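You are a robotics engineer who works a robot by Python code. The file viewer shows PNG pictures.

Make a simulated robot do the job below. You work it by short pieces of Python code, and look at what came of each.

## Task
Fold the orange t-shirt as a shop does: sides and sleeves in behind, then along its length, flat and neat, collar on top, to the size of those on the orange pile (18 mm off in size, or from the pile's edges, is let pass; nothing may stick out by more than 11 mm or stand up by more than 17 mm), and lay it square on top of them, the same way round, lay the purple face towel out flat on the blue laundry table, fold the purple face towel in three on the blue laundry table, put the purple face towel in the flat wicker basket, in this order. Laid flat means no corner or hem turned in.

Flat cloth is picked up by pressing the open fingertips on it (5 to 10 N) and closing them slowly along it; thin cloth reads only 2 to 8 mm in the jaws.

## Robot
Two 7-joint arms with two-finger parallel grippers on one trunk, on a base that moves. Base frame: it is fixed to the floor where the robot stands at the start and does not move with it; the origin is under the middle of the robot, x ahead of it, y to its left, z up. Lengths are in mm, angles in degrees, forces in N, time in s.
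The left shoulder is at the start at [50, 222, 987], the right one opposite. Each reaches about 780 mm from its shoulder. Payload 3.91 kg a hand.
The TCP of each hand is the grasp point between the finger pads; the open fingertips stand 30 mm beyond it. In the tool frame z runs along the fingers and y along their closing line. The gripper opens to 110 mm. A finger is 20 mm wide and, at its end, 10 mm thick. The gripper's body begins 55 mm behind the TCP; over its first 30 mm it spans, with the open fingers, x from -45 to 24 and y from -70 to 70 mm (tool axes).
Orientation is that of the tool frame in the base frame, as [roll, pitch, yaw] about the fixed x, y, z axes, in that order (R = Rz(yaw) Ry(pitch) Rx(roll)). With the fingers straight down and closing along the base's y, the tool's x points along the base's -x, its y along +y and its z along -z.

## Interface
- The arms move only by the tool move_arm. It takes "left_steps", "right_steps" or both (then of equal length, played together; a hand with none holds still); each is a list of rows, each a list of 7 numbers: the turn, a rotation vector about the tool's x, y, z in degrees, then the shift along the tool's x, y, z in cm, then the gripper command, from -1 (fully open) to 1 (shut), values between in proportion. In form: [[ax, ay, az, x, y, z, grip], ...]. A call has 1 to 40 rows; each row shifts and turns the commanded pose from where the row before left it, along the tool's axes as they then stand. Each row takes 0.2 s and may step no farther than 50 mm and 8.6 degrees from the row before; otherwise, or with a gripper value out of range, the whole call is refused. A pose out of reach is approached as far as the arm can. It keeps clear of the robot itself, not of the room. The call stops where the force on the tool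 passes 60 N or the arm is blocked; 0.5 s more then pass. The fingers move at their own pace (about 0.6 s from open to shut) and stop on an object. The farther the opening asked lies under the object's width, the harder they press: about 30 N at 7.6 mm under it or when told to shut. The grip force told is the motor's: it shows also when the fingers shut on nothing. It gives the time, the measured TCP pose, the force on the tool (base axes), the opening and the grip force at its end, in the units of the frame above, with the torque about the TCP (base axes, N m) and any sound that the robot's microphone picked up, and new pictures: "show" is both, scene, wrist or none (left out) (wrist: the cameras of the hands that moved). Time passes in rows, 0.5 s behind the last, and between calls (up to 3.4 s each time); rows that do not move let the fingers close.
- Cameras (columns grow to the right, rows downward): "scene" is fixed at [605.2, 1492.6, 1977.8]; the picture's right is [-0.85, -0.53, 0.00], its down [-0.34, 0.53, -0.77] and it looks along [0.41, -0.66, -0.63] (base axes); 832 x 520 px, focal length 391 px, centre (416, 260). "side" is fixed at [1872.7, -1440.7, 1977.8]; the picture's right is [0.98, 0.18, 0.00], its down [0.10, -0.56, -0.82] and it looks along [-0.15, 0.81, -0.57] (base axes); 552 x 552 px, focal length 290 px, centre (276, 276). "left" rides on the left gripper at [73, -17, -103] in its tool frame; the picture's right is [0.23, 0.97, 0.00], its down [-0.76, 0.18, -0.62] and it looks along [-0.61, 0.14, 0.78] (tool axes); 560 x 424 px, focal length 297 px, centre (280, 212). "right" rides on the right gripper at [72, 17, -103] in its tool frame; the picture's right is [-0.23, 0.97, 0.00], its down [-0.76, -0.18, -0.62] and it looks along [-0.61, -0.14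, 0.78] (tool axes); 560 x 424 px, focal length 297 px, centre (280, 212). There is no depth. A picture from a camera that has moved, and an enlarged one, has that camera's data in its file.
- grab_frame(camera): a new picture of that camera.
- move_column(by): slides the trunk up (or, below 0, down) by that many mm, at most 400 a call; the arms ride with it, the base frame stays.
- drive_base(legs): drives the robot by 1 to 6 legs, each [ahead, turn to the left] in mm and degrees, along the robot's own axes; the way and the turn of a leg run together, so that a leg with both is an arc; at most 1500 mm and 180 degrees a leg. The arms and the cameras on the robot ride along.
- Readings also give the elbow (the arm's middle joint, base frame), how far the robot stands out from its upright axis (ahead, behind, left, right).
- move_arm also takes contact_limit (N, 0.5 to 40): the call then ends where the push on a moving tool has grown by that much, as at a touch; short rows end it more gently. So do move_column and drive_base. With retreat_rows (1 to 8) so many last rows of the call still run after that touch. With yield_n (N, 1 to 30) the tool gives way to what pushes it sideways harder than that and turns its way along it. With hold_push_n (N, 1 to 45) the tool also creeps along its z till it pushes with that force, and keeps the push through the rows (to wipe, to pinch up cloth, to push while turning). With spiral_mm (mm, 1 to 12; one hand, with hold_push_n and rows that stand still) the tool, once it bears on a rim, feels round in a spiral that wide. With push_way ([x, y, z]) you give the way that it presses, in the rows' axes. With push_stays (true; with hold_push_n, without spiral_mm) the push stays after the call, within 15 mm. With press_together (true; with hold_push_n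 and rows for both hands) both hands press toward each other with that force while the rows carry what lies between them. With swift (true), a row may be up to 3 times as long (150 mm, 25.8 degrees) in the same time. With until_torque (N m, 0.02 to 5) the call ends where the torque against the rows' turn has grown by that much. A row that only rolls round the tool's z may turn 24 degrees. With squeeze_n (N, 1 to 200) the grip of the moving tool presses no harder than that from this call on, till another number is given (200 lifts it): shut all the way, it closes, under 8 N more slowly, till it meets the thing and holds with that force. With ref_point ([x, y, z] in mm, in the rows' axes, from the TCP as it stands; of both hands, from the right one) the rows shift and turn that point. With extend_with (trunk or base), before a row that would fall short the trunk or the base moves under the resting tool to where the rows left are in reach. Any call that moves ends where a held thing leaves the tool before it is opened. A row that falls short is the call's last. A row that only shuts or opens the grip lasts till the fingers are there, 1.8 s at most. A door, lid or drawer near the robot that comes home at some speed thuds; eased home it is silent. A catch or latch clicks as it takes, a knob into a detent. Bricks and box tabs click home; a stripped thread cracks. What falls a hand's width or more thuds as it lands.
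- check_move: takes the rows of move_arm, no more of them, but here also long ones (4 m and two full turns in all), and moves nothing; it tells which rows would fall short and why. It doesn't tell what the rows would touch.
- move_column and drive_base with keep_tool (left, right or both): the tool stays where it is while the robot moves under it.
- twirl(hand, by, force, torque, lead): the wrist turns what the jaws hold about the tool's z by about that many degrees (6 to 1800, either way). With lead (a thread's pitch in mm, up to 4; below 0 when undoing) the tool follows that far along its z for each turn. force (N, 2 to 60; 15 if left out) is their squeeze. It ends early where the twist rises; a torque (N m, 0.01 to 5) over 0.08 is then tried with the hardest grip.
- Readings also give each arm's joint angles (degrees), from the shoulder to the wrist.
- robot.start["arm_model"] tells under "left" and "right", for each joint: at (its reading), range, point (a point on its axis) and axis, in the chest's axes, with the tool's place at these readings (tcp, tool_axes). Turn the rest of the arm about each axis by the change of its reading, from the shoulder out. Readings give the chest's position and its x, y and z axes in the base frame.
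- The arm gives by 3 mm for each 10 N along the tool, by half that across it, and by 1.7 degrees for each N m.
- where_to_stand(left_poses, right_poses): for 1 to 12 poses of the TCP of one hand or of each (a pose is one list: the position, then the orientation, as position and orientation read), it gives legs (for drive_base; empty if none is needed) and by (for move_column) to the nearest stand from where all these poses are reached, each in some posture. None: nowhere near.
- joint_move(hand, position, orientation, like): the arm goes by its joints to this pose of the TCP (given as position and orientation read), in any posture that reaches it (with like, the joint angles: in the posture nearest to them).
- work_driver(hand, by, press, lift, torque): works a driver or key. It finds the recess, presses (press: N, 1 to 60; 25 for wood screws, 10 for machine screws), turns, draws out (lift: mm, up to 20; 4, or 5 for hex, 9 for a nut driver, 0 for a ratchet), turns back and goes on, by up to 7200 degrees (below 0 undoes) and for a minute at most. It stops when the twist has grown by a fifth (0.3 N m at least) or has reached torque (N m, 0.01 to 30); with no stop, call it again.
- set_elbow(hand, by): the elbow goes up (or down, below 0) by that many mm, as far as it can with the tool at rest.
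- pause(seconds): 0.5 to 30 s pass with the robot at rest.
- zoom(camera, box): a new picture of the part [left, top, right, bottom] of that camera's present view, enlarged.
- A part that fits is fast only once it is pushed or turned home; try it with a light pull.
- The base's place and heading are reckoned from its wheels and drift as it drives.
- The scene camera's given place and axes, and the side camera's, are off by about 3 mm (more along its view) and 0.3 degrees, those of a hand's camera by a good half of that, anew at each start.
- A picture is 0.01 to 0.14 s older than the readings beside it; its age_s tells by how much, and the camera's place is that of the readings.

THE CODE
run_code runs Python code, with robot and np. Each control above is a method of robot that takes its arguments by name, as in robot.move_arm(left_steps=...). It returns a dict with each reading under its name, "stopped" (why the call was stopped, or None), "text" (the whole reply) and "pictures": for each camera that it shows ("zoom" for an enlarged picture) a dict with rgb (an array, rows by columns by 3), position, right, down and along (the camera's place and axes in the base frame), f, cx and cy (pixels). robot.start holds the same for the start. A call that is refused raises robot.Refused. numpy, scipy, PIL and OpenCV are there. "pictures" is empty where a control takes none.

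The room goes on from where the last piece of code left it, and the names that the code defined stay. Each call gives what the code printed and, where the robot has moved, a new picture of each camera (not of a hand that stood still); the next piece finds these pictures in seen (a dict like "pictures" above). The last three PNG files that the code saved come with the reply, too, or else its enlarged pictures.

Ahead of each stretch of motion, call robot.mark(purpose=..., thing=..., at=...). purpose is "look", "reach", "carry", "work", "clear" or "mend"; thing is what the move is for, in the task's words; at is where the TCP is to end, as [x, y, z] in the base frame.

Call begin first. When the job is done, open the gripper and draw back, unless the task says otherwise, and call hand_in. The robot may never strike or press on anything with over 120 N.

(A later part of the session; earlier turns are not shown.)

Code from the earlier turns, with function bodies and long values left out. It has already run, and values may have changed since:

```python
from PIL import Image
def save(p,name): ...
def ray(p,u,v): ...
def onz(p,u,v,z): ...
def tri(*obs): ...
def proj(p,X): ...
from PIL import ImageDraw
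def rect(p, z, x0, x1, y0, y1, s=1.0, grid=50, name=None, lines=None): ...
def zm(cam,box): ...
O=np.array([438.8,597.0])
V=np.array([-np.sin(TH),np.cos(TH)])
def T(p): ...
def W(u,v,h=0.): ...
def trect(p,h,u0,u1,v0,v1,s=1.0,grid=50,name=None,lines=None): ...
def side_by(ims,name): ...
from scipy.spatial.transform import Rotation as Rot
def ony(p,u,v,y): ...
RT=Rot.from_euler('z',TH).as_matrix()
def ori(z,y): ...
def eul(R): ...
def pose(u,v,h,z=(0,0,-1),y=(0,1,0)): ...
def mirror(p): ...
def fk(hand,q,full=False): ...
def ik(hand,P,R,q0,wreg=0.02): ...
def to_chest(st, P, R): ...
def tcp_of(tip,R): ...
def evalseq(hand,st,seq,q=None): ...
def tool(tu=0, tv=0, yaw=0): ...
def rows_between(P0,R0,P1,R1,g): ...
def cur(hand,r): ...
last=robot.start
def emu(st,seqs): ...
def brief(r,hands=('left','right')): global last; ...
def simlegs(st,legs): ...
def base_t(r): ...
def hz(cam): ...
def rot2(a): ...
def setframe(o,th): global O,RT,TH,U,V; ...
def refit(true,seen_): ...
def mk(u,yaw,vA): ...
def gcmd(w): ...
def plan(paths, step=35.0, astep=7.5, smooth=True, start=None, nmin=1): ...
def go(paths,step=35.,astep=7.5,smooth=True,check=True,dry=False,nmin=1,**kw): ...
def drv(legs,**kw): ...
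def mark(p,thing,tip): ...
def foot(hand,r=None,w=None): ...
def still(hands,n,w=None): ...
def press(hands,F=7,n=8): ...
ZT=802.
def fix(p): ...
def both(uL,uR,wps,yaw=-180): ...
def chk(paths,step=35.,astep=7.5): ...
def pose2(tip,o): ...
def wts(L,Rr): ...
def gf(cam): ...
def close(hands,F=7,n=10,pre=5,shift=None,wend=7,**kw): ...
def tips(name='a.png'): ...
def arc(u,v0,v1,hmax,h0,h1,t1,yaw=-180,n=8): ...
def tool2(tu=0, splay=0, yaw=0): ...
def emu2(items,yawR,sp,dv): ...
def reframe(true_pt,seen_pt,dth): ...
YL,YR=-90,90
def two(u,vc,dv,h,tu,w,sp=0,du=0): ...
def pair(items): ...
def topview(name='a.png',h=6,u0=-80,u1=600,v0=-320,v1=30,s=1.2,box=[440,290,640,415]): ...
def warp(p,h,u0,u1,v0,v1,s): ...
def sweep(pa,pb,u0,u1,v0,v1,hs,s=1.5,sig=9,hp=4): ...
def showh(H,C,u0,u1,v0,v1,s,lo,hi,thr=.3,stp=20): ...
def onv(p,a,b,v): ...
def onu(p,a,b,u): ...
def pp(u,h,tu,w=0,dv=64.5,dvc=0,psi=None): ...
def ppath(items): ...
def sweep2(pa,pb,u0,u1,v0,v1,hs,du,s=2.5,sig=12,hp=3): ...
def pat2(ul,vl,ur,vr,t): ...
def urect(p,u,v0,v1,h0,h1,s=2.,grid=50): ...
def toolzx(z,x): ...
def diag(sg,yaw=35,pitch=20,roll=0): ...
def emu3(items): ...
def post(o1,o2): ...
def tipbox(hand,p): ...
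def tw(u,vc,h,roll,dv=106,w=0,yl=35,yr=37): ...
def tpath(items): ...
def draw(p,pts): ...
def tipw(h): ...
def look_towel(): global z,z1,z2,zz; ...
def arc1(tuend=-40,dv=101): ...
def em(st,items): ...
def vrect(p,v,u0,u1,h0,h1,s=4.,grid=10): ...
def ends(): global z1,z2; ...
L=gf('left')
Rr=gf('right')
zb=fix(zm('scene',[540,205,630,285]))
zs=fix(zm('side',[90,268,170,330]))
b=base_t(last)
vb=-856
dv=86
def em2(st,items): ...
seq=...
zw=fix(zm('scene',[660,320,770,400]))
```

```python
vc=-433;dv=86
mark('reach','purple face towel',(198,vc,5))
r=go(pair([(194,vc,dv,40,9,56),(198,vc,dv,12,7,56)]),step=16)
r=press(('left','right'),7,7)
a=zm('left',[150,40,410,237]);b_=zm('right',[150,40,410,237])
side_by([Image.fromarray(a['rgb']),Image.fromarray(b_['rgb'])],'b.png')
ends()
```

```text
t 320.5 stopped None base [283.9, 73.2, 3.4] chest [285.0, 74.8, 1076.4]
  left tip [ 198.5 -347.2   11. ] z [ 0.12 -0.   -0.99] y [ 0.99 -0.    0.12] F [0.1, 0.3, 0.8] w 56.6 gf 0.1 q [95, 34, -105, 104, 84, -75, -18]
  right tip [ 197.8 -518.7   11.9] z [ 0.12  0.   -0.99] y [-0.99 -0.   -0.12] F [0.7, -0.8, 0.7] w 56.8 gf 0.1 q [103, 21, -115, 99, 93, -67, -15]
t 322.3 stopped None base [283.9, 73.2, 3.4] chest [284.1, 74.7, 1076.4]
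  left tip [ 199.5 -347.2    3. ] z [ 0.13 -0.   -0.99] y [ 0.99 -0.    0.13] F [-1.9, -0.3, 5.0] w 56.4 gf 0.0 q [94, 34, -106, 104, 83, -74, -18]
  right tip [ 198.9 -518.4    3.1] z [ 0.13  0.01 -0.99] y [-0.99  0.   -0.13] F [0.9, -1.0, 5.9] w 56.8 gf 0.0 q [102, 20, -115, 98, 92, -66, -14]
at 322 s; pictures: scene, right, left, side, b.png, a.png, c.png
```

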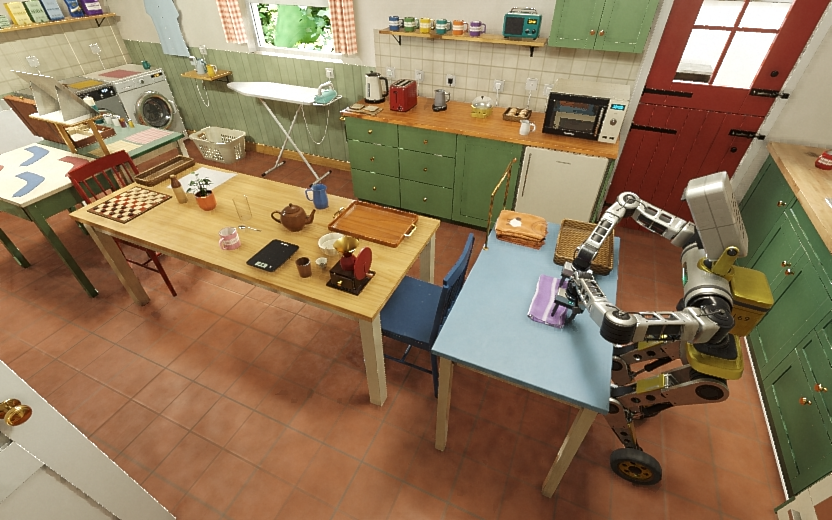

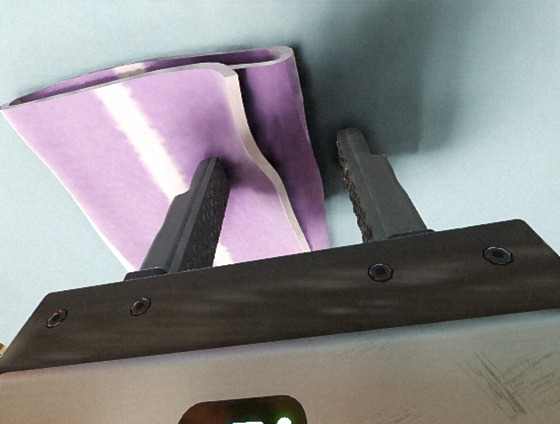

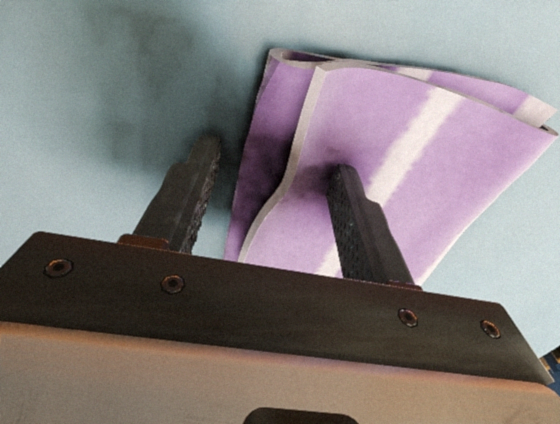

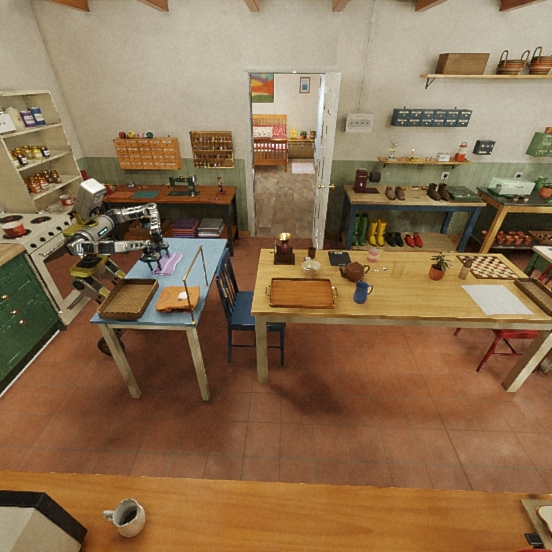

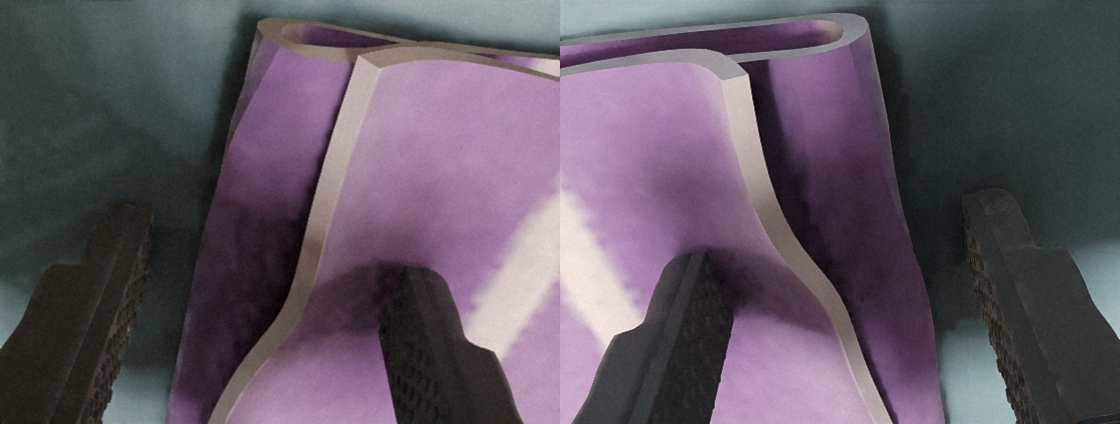

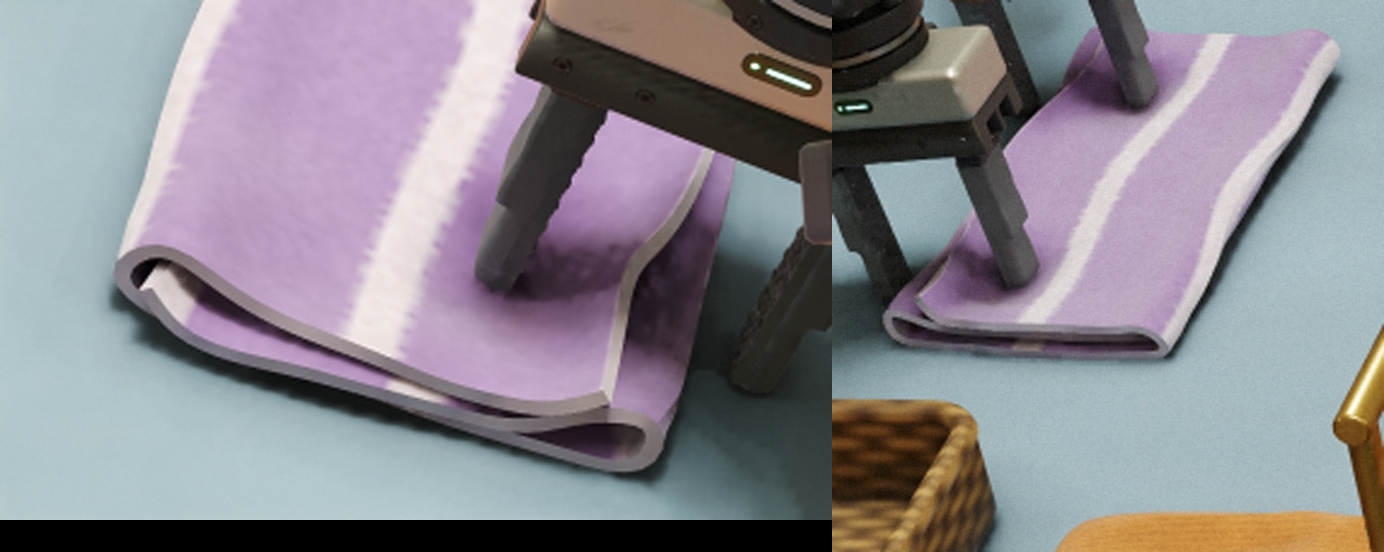

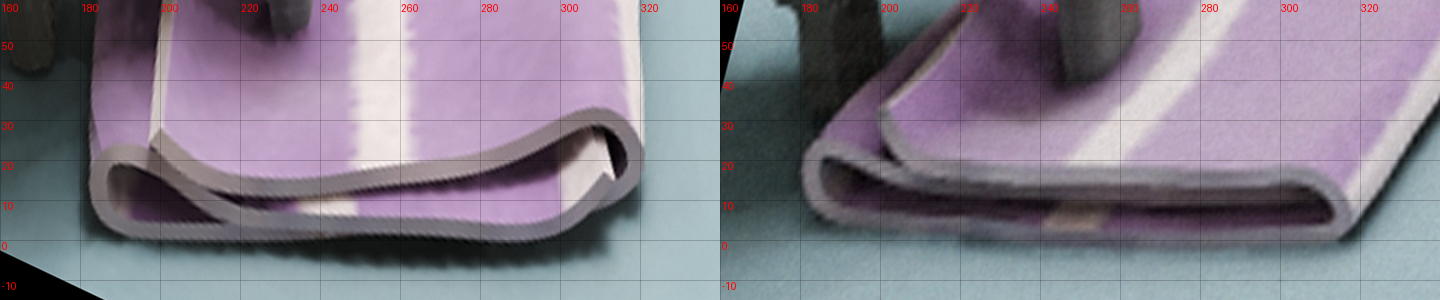

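```python
r=close(('left','right'),7,12,pre=1,shift=dict(left=19,right=-19),wend=15)
a=zm('left',[150,40,410,237]);b_=zm('right',[150,40,410,237])
side_by([Image.fromarray(a['rgb']),Image.fromarray(b_['rgb'])],'b.png')
ends()
```

```text
t 325.6 stopped None base [283.9, 73.2, 3.4] chest [284.2, 74.7, 1076.3]
  left tip [ 218.7 -348.     5.5] z [ 0.13 -0.01 -0.99] y [ 0.99 -0.    0.13] F [-1.2, -1.8, 8.2] w 8.4 gf 27.4 q [94, 32, -104, 99, 84, -74, -21]
  right tip [ 218.6 -517.8    6. ] z [ 0.13  0.01 -0.99] y [-0.99  0.01 -0.13] F [1.9, 0.9, 6.3] w 9.8 gf 29.4 q [101, 20, -114, 93, 93, -66, -18]
at 326 s; pictures: scene, right, left, side, b.png, a.png, c.png
```

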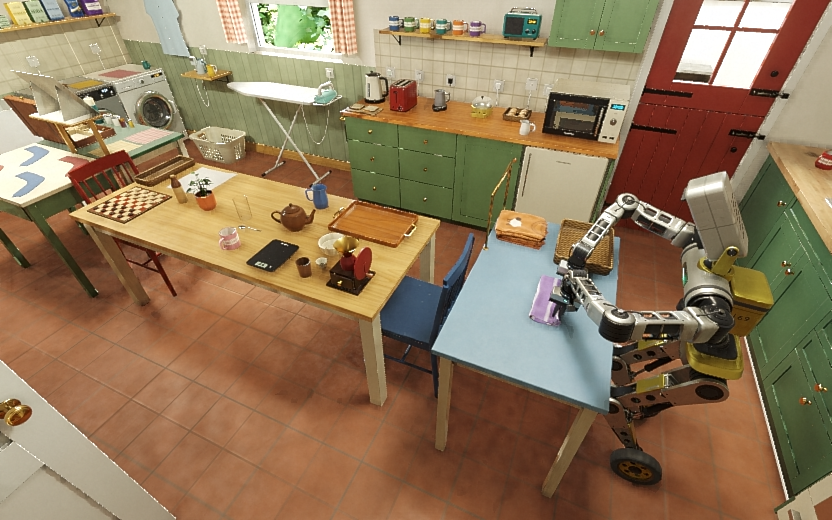

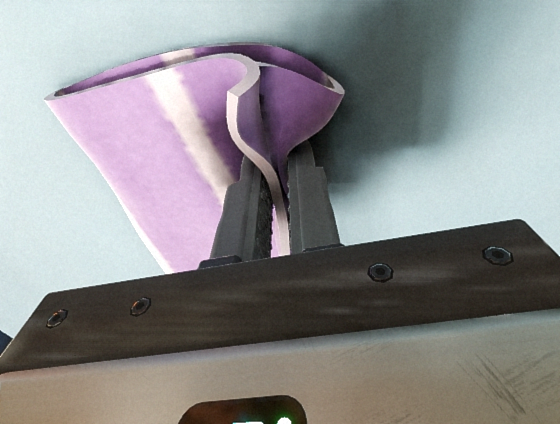

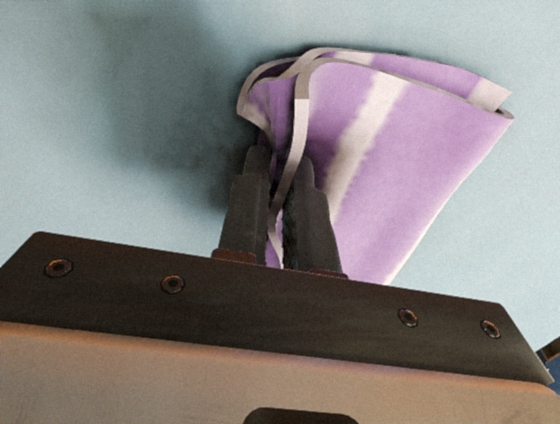

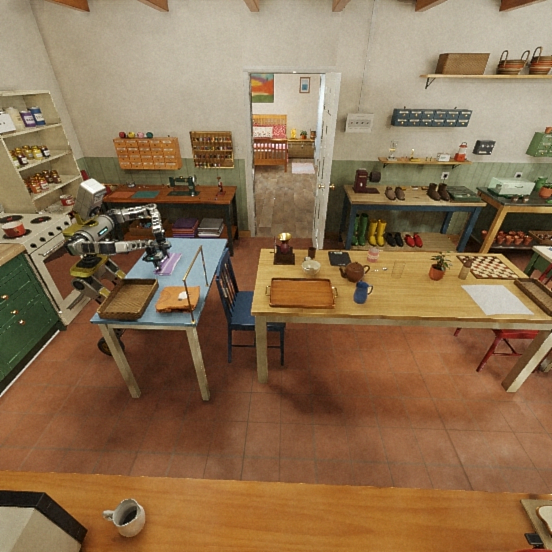

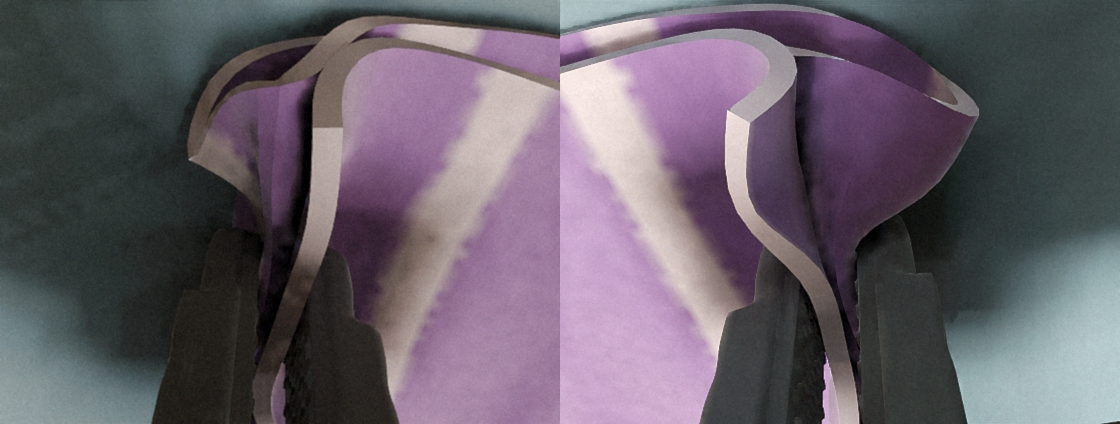

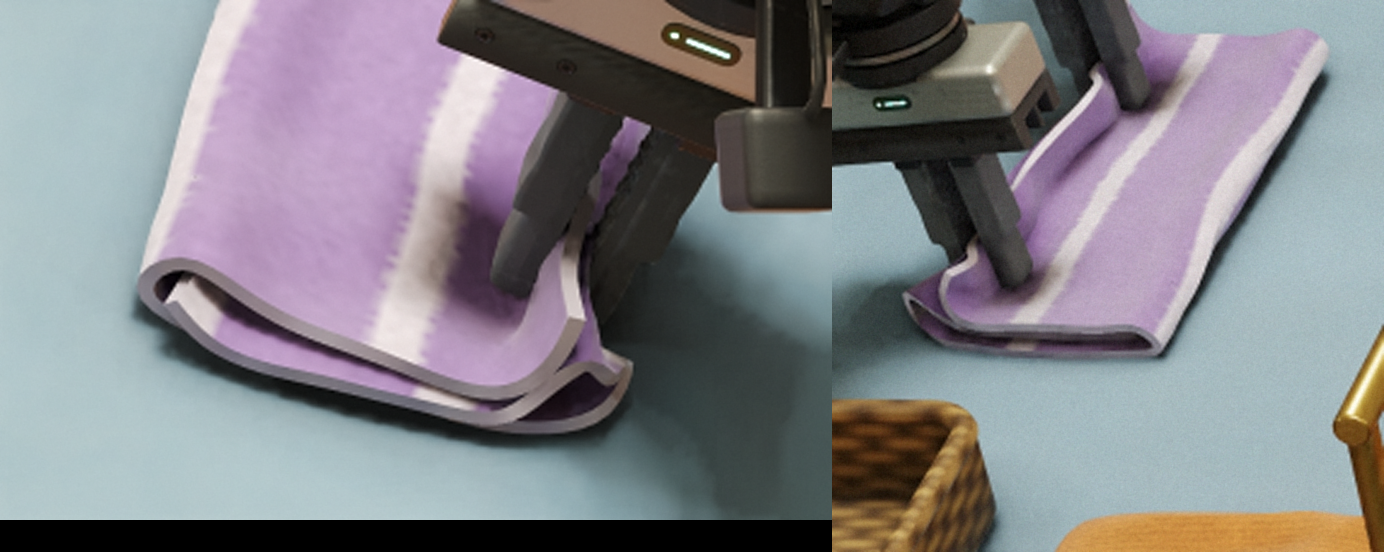

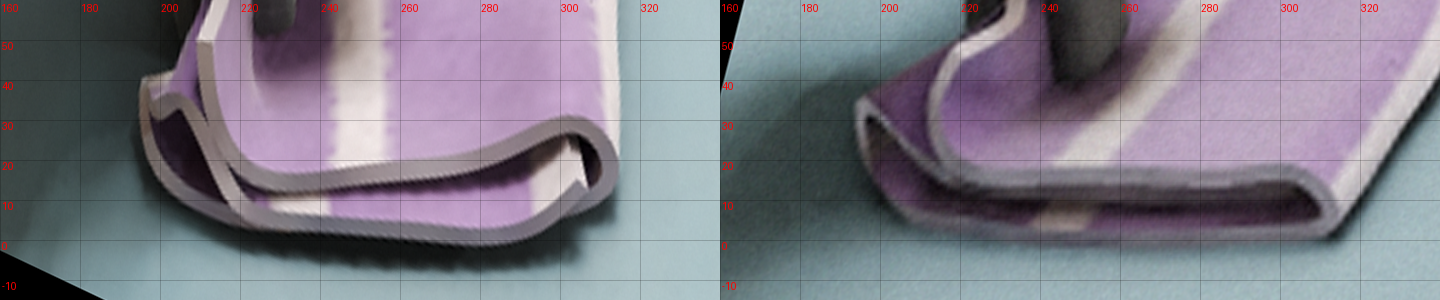

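```python
mark('carry','purple face towel',(150,-856,28))
r=go(pair([(224,vc,dv,32,14,0),(245,vc,dv,72,20,0)]),step=15)
a=zm('left',[150,40,410,237]);b_=zm('right',[150,40,410,237])
side_by([Image.fromarray(a['rgb']),Image.fromarray(b_['rgb'])],'b.png')
z=fix(zm('scene',[505,265,595,335]));zz=fix(zm('side',[140,240,195,285]))
side_by([Image.fromarray(z['rgb']),Image.fromarray(zz['rgb'])],'a.png')
```

```text
t 327.3 stopped None base [283.9, 73.2, 3.4] chest [285.1, 74.8, 1076.3]
  left tip [ 244.8 -347.1   68.6] z [ 0.34  0.   -0.94] y [ 0.94 -0.    0.34] F [0.1, -0.2, -0.8] w 8.2 gf 26.3 q [100, 35, -102, 105, 77, -76, -16]
  right tip [ 245.8 -518.8   67.4] z [ 0.33 -0.   -0.94] y [-0.94 -0.   -0.33] F [1.8, 1.2, -2.6] w 9.4 gf 27.3 q [108, 21, -112, 99, 85, -68, -12]
at 327 s; pictures: scene, right, left, side, b.png, a.png
```

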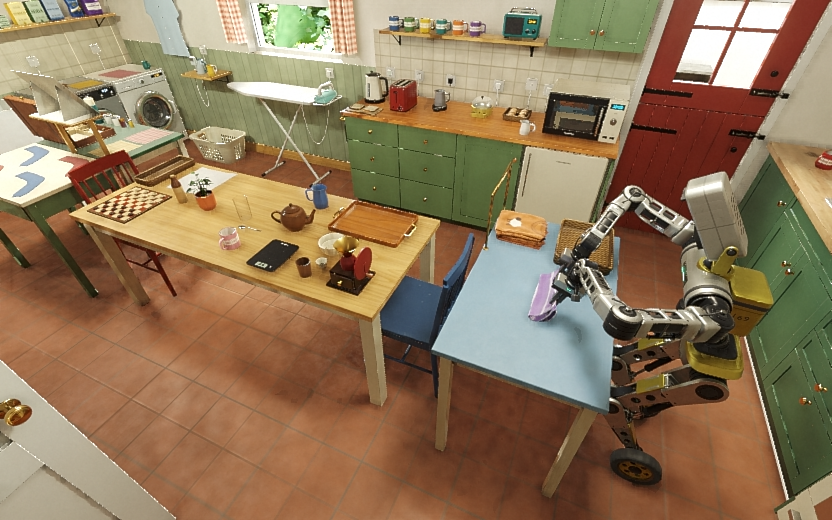

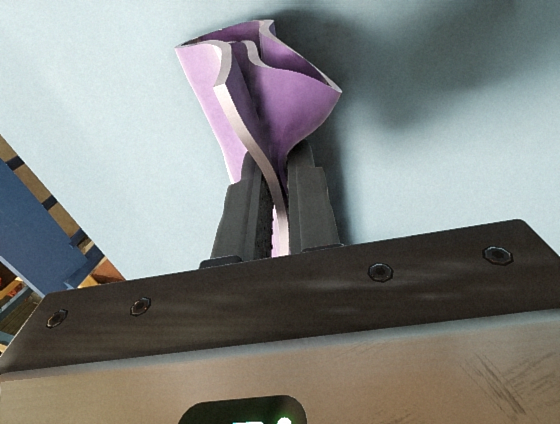

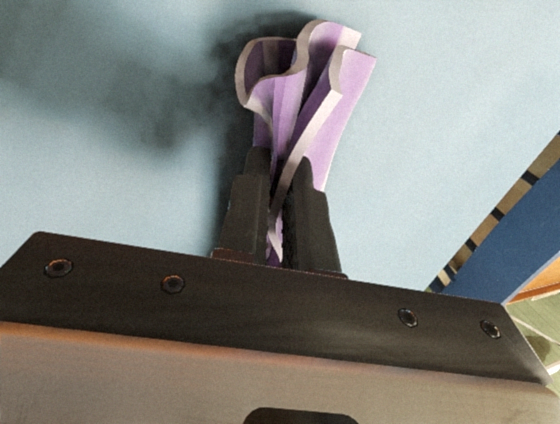

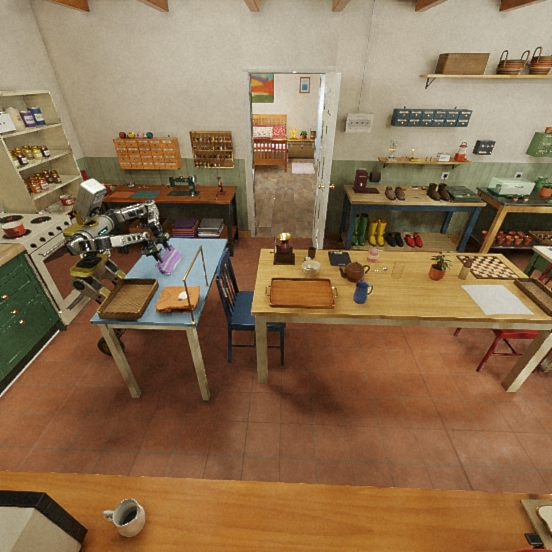

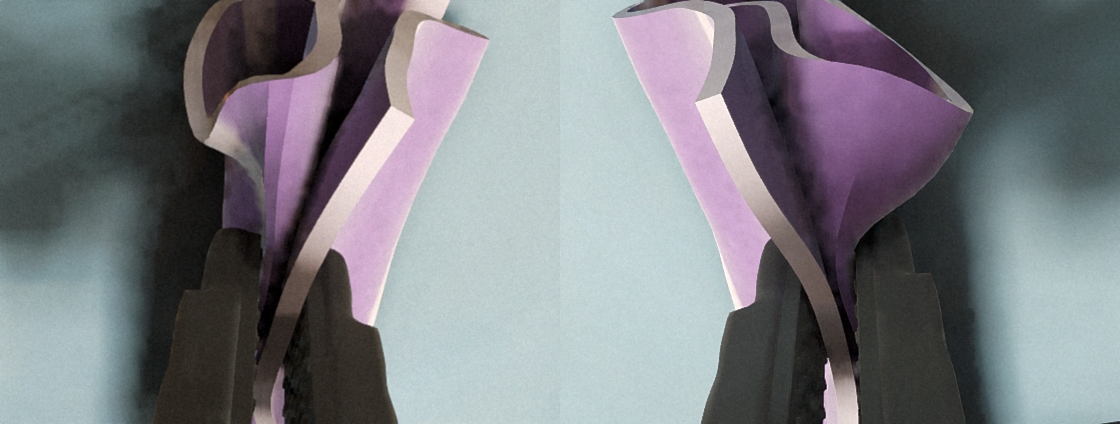

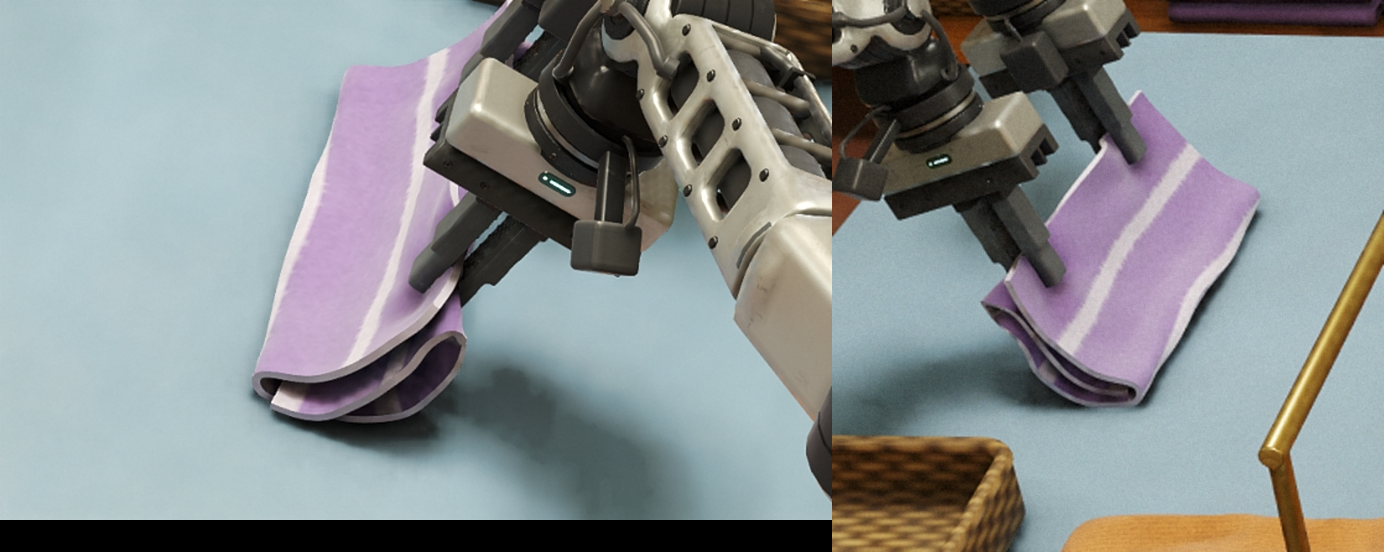

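```python
r=go(pair([(262,vc,dv,120,22,0),(255,vc,dv,190,22,0)]),step=25)
if min(r['left_grip_width'],r['right_grip_width'])>6:
    r=drv([[55,-32]]);brief(r)
z=fix(zm('scene',[500,190,640,310]));zz=fix(zm('side',[90,235,200,335]))
side_by([Image.fromarray(z['rgb']),Image.fromarray(zz['rgb'])],'a.png')
L=gf('left');Rr=gf('right')
side_by([trect(L,51,-50,400,-1080,-500,1.1),trect(Rr,51,-50,400,-1080,-500,1.1)],'c.png')
```

```text
t 329.2 stopped None base [283.9, 73.2, 3.4] chest [285.1, 74.8, 1076.0]
  left tip [ 254.8 -347.3  190.4] z [ 0.37 -0.   -0.93] y [0.93 0.   0.37] F [-0.2, -2.2, 0.1] w 8.0 gf 26.0 q [112, 34, -95, 100, 89, -85, -22]
  right tip [ 253.8 -519.   190. ] z [ 0.37  0.   -0.93] y [-0.93 -0.   -0.37] F [2.5, 2.9, -2.7] w 9.2 gf 28.0 q [120, 22, -106, 94, 97, -77, -20]
t 331.4 stopped None base [339.2, 59.6, -28.3] chest [337.6, 62.6, 1076.0]
table base [-199.3 -475.   -32.3] []
t 331.4 stopped None base [339.2, 59.6, -28.3] chest [337.6, 62.6, 1076.0]
  left tip [ 288.5 -644.3  189.5] z [ 0.32 -0.2  -0.93] y [ 0.79 -0.48  0.38] F [-0.5, -1.8, -0.8] w 8.0 gf 25.8 q [112, 34, -95, 100, 89, -85, -22]
  right tip [ 197.6 -790.7  189.2] z [ 0.32 -0.2  -0.93] y [-0.79  0.48 -0.37] F [0.8, -0.1, -0.4] w 9.2 gf 27.2 q [120, 22, -106, 95, 96, -77, -20]
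at 333 s; pictures: scene, right, left, side, a.png, c.png
```

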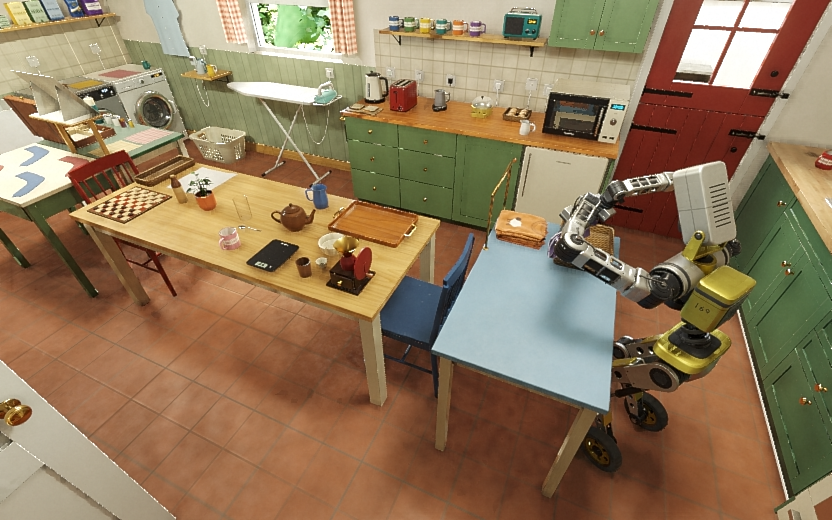

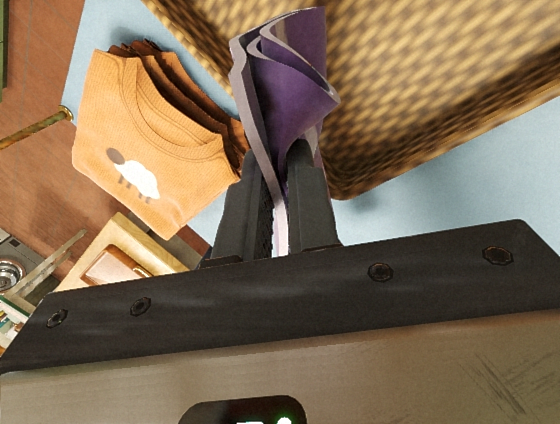

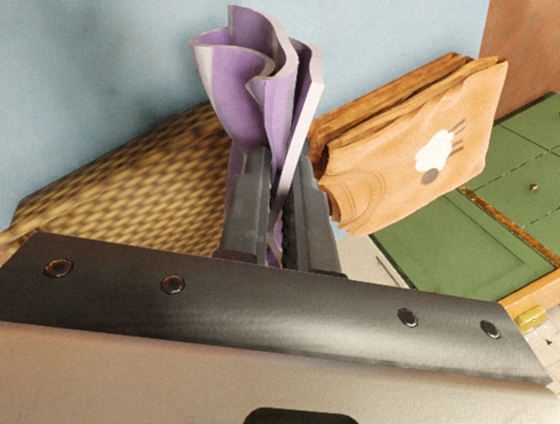

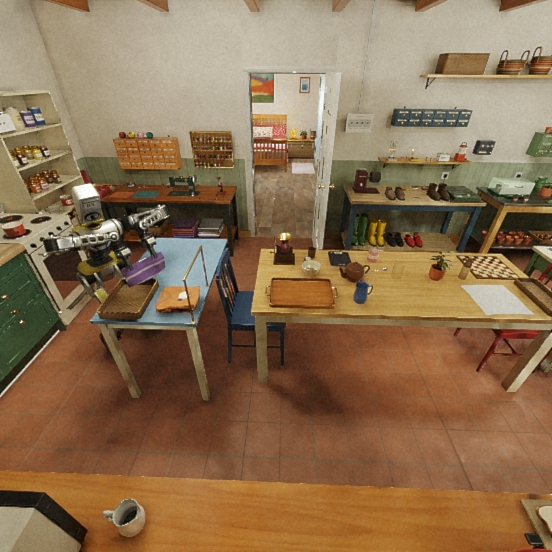

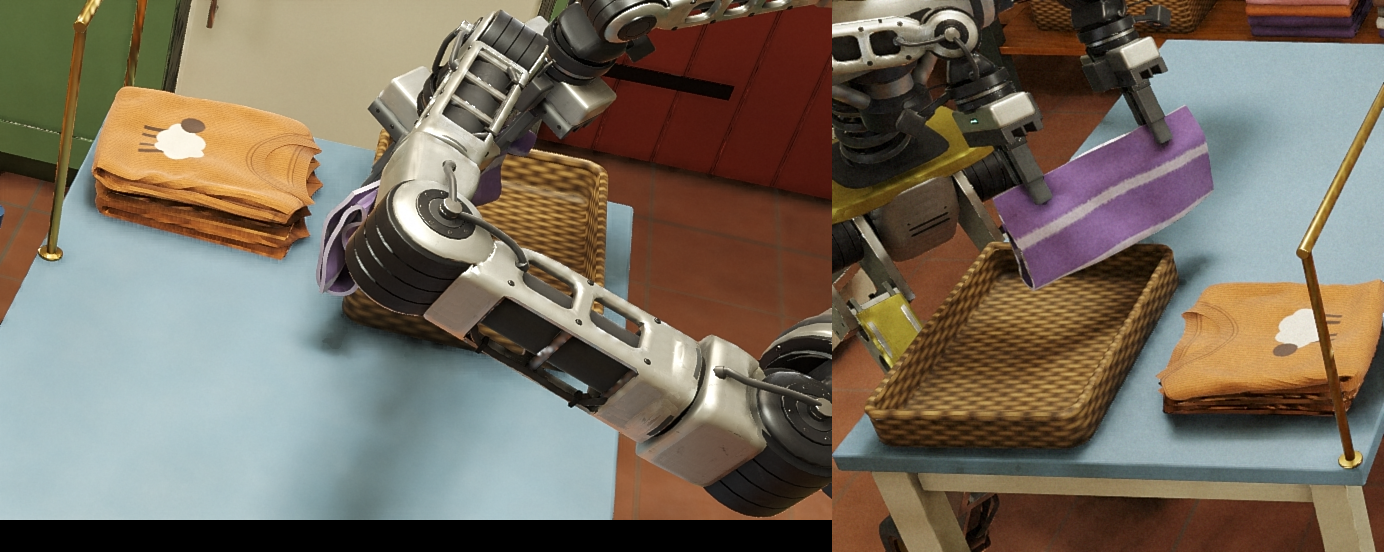

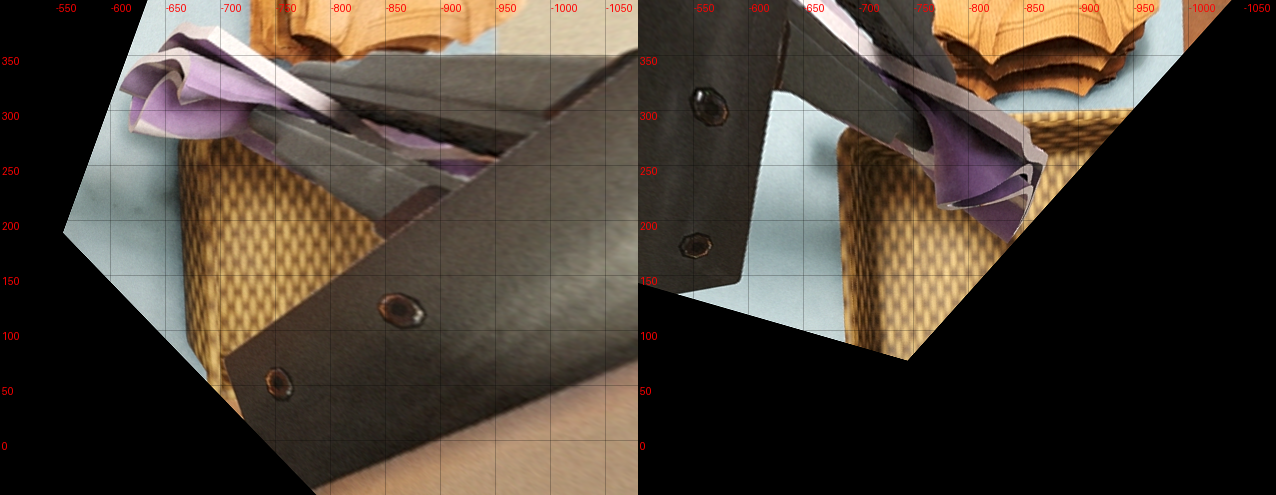

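```python
def rig(items):
    out=dict(left=[],right=[])
    for (u,v,h,yaw,tu,w,dv_) in items:
        Rz=Rot.from_euler('z',yaw,degrees=True).as_matrix();e=Rz@np.array([0,1,0.])
        for hand,s,Y in(('left',1,YL),('right',-1,YR)):
            out[hand].append((tuple(np.array([u,v,h])+s*dv_*e),RT@Rz@RT.T@tool2(tu,0,Y),w))
    return out
r=go(rig([(238,-765,190,-20,22,0,86),(234,-812,188,-9,23,0,86),(230,-857,182,2,24,0,86)]),step=22)
z=fix(zm('scene',[520,180,640,290]));zz=fix(zm('side',[85,245,185,335]))
side_by([Image.fromarray(z['rgb']),Image.fromarray(zz['rgb'])],'a.png')
L=gf('left');Rr=gf('right')
side_by([trect(L,51,0,380,-1080,-620,1.4),trect(Rr,51,0,380,-1080,-620,1.4)],'c.png')
```

```text
t 335.6 stopped None base [339.3, 59.5, -28.3] chest [337.6, 62.6, 1076.7]
  left tip [ 226.8 -771.4  181.6] z [ 0.4   0.01 -0.91] y [0.91 0.03 0.41] F [-0.3, -1.3, -0.9] w 8.0 gf 26.0 q [110, -3, -98, 68, 89, -95, 12]
  right tip [ 232.4 -943.2  181.6] z [ 0.4   0.01 -0.91] y [-0.91 -0.03 -0.41] F [-0.9, -2.9, -1.4] w 9.0 gf 27.2 q [108, 33, -100, 69, 103, -72, -89]
at 337 s; pictures: scene, right, left, side, a.png, c.png
```

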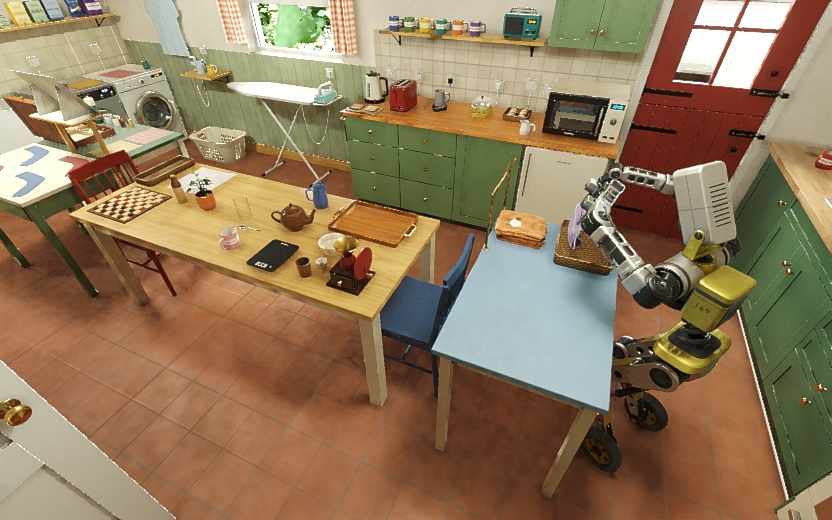

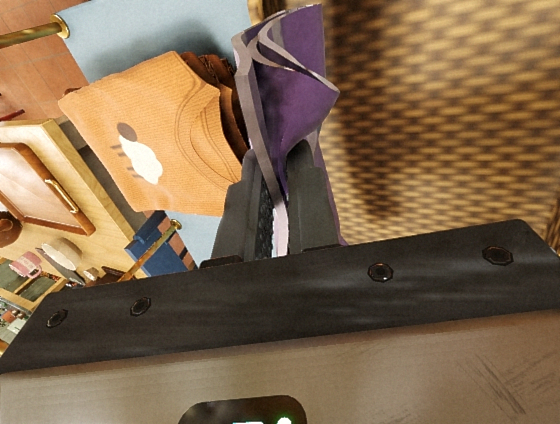

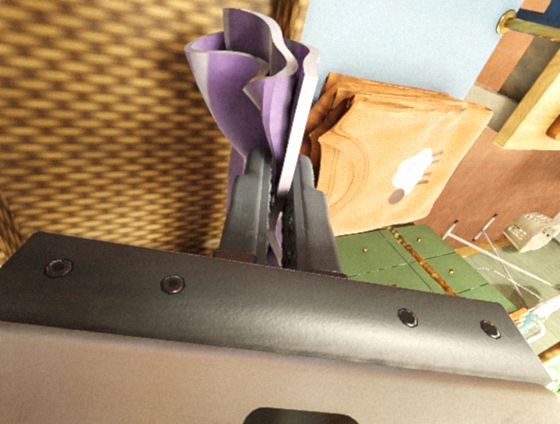

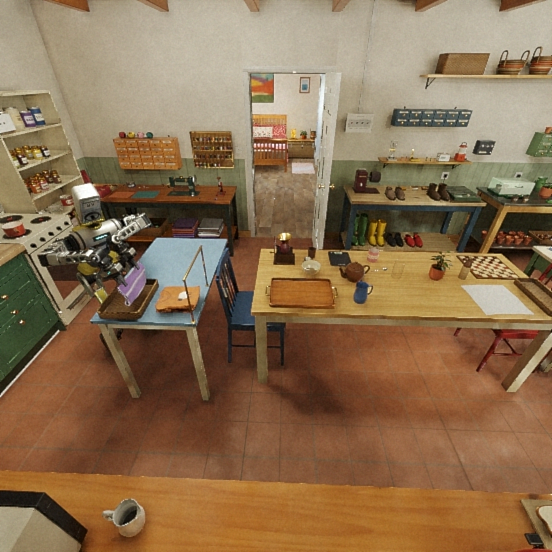

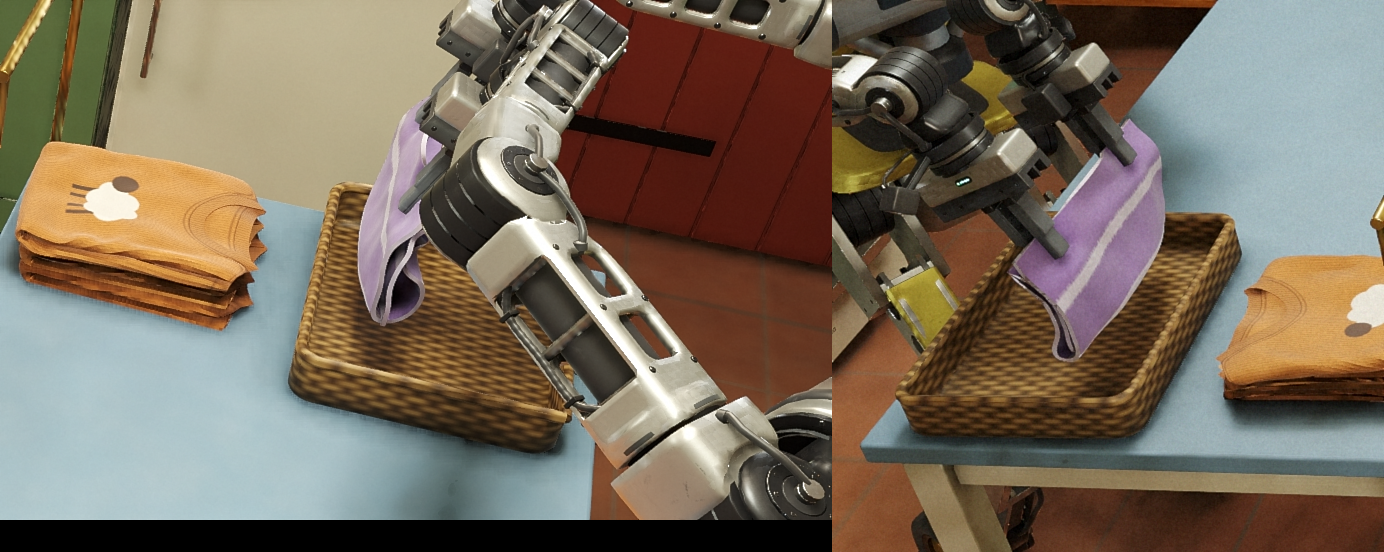

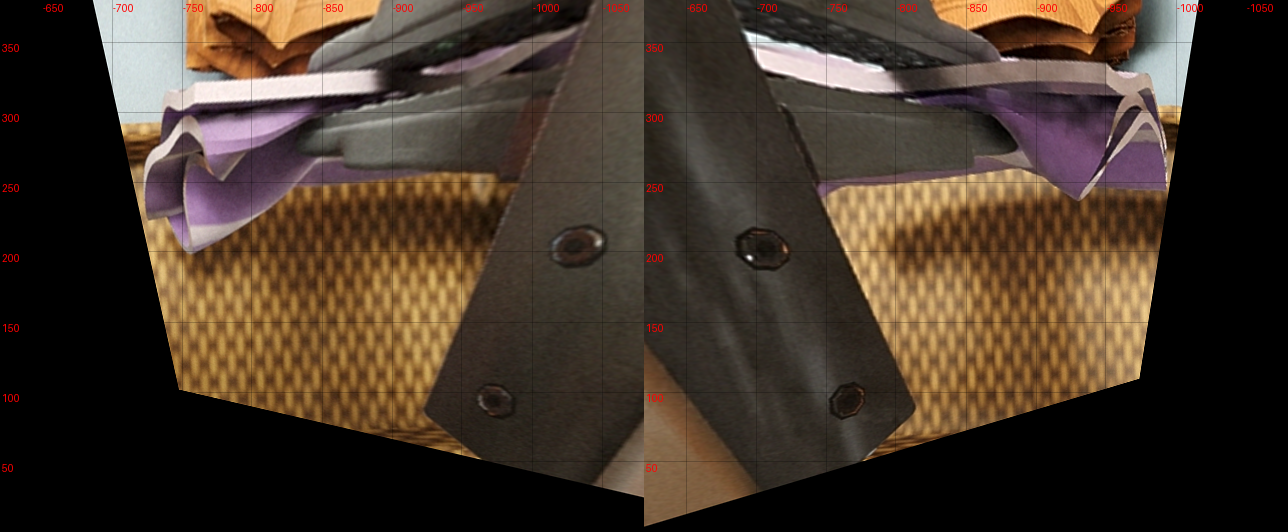

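```python
a=zm('left',[470,0,550,60]);b_=zm('right',[20,0,100,60])
side_by([Image.fromarray(a['rgb']),Image.fromarray(b_['rgb'])],'b.png')
ims=[]
for hh in (48,54):
    ims.append(trect(z,hh,0,330,-1060,-640,1.4));ims.append(trect(zz,hh,0,330,-1060,-640,1.4))
I=Image.new('RGB',(ims[0].width*2,ims[0].height*2))
for i,m in enumerate(ims): I.paste(m,((i%2)*m.width,(i//2)*m.height))
I.save('c.png')
# mark predicted fingertips in the fixed pictures
def marks(p,pts):
    I=Image.fromarray(p['rgb']);d=ImageDraw.Draw(I)
    for q in pts:
        x,y=proj(p,q);d.ellipse([x-2,y-2,x+2,y+2],fill=(255,0,0))
    return I
pts=[]
for h in('left','right'):
    P,R=cur(h,last);t=P+30*R[:,2];s=1 if h=='left' else -1
    for sx in(-10,10): pts.append(t+R[:,0]*sx+R[:,1]*s*(last[h+'_grip_width']/2+10))
z1=fix(zm('scene',[555,205,615,260]));z2=fix(zm('side',[110,260,160,310]))
side_by([marks(z1,pts),marks(z2,pts)],'a.png')
```

```text
at 342 s; pictures: b.png, c.png, a.png
```

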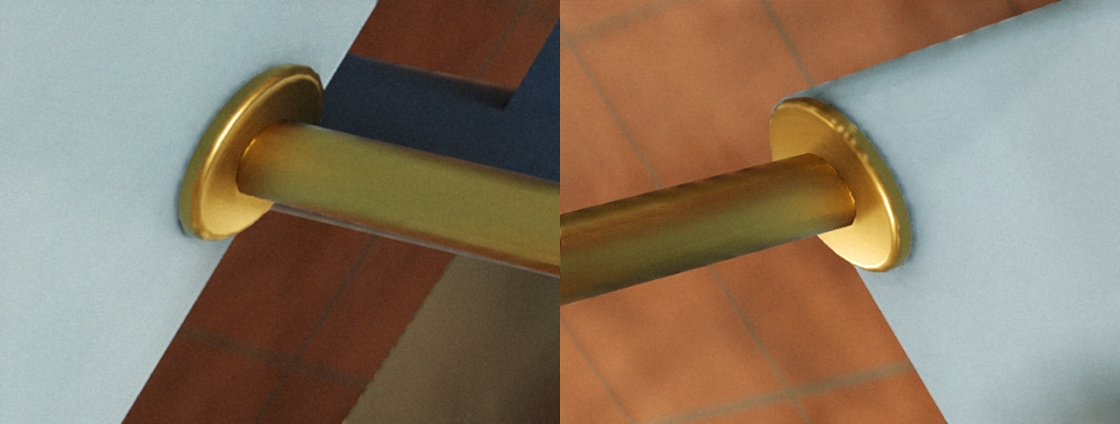

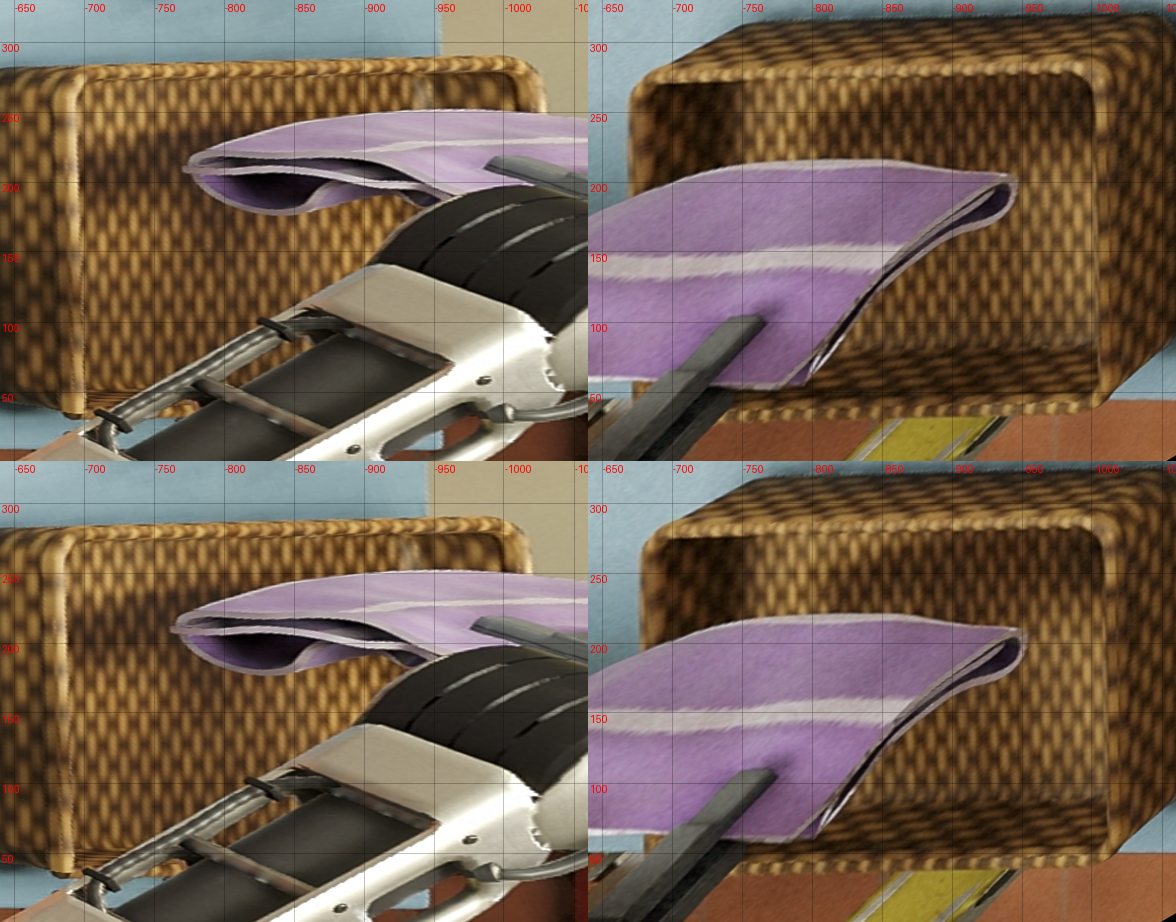

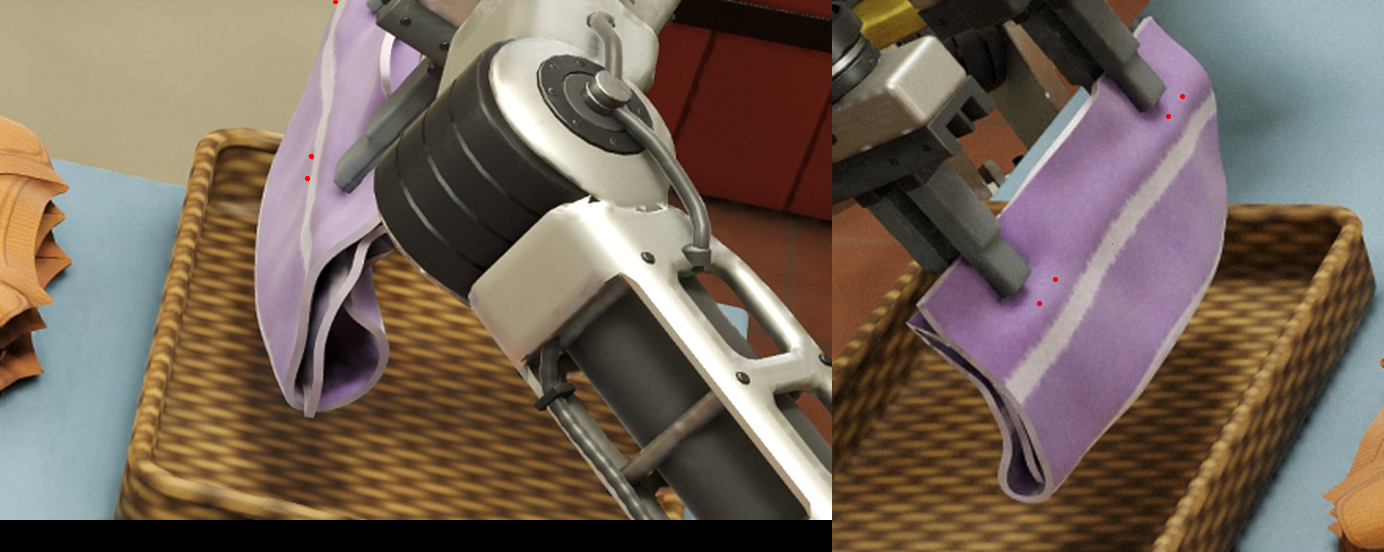

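```python
for (s_,d_),q in zip([((338,160),(317,110)),((335,183),(331,90))],pts[:2]):
    x,res=tri((z1,*s_),(z2,*d_));print('tip seen',T(x),res,'told',T(q))
print('feet by hand cams',T(onz(a,256,155,ZT+4)),T(onz(b_,276,186,ZT+4)))
for v in(-705,-712,-720): print('left low corner',v,T(onv(z1,309,414,v)) if True else 0)
for v in(-985,-992,-1000): print('right low corner',v,T(onv(z2,198,500,v)))
```

```text
tip seen [ 228.3 -778.6  189.6] [0.2, 0.2] told [ 239.8 -781.   187.2]
tip seen [ 227.4 -758.1  189.3] [0.2, 0.2] told [ 239.3 -761.   187.3]
feet by hand cams [ 603.8 -667.4    4. ] [  608. -1017.     4.]
left low corner -705 [ -381.3 -1228.8  -707.4]
left low corner -712 [ -382.2 -1235.7  -712.2]
left low corner -720 [ -383.2 -1243.7  -717.7]
right low corner -985 [ -385.4 -1509.2  -718.7]
right low corner -992 [ -380.8 -1516.5  -712.5]
right low corner -1000 [ -375.7 -1524.9  -705.5]
at 342 s; pictures: none, as the robot has not moved
```

```python
def atv(p,x,y,v):
    o,d=ray(p,x,y);t=(v-(o[:2]-O)@V)/(d[:2]@V);return T(o+d*t)
for v in(-710,-718,-726): print('left low corner',v,atv(z1,309,414,v),atv(z1,305,403,v))
for v in(-985,-992,-1000): print('right low corner',v,atv(z2,198,500,v))
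side_by([vrect(z1,-720,140,300,40,230,3),vrect(z2,-992,140,300,40,230,3)],'c.png')
```

```text
left low corner -710 [ 209.6 -710.    91.1] [ 212.8 -710.    96.8]
left low corner -718 [ 209.1 -718.    85.6] [ 212.4 -718.    91.3]
left low corner -726 [ 208.7 -726.    80.1] [ 211.9 -726.    85.8]
right low corner -985 [ 225.2 -985.    83.3]
right low corner -992 [ 230.3 -992.    89.5]
right low corner -1000 [  236.  -1000.     96.5]
at 342 s; pictures: c.png
```

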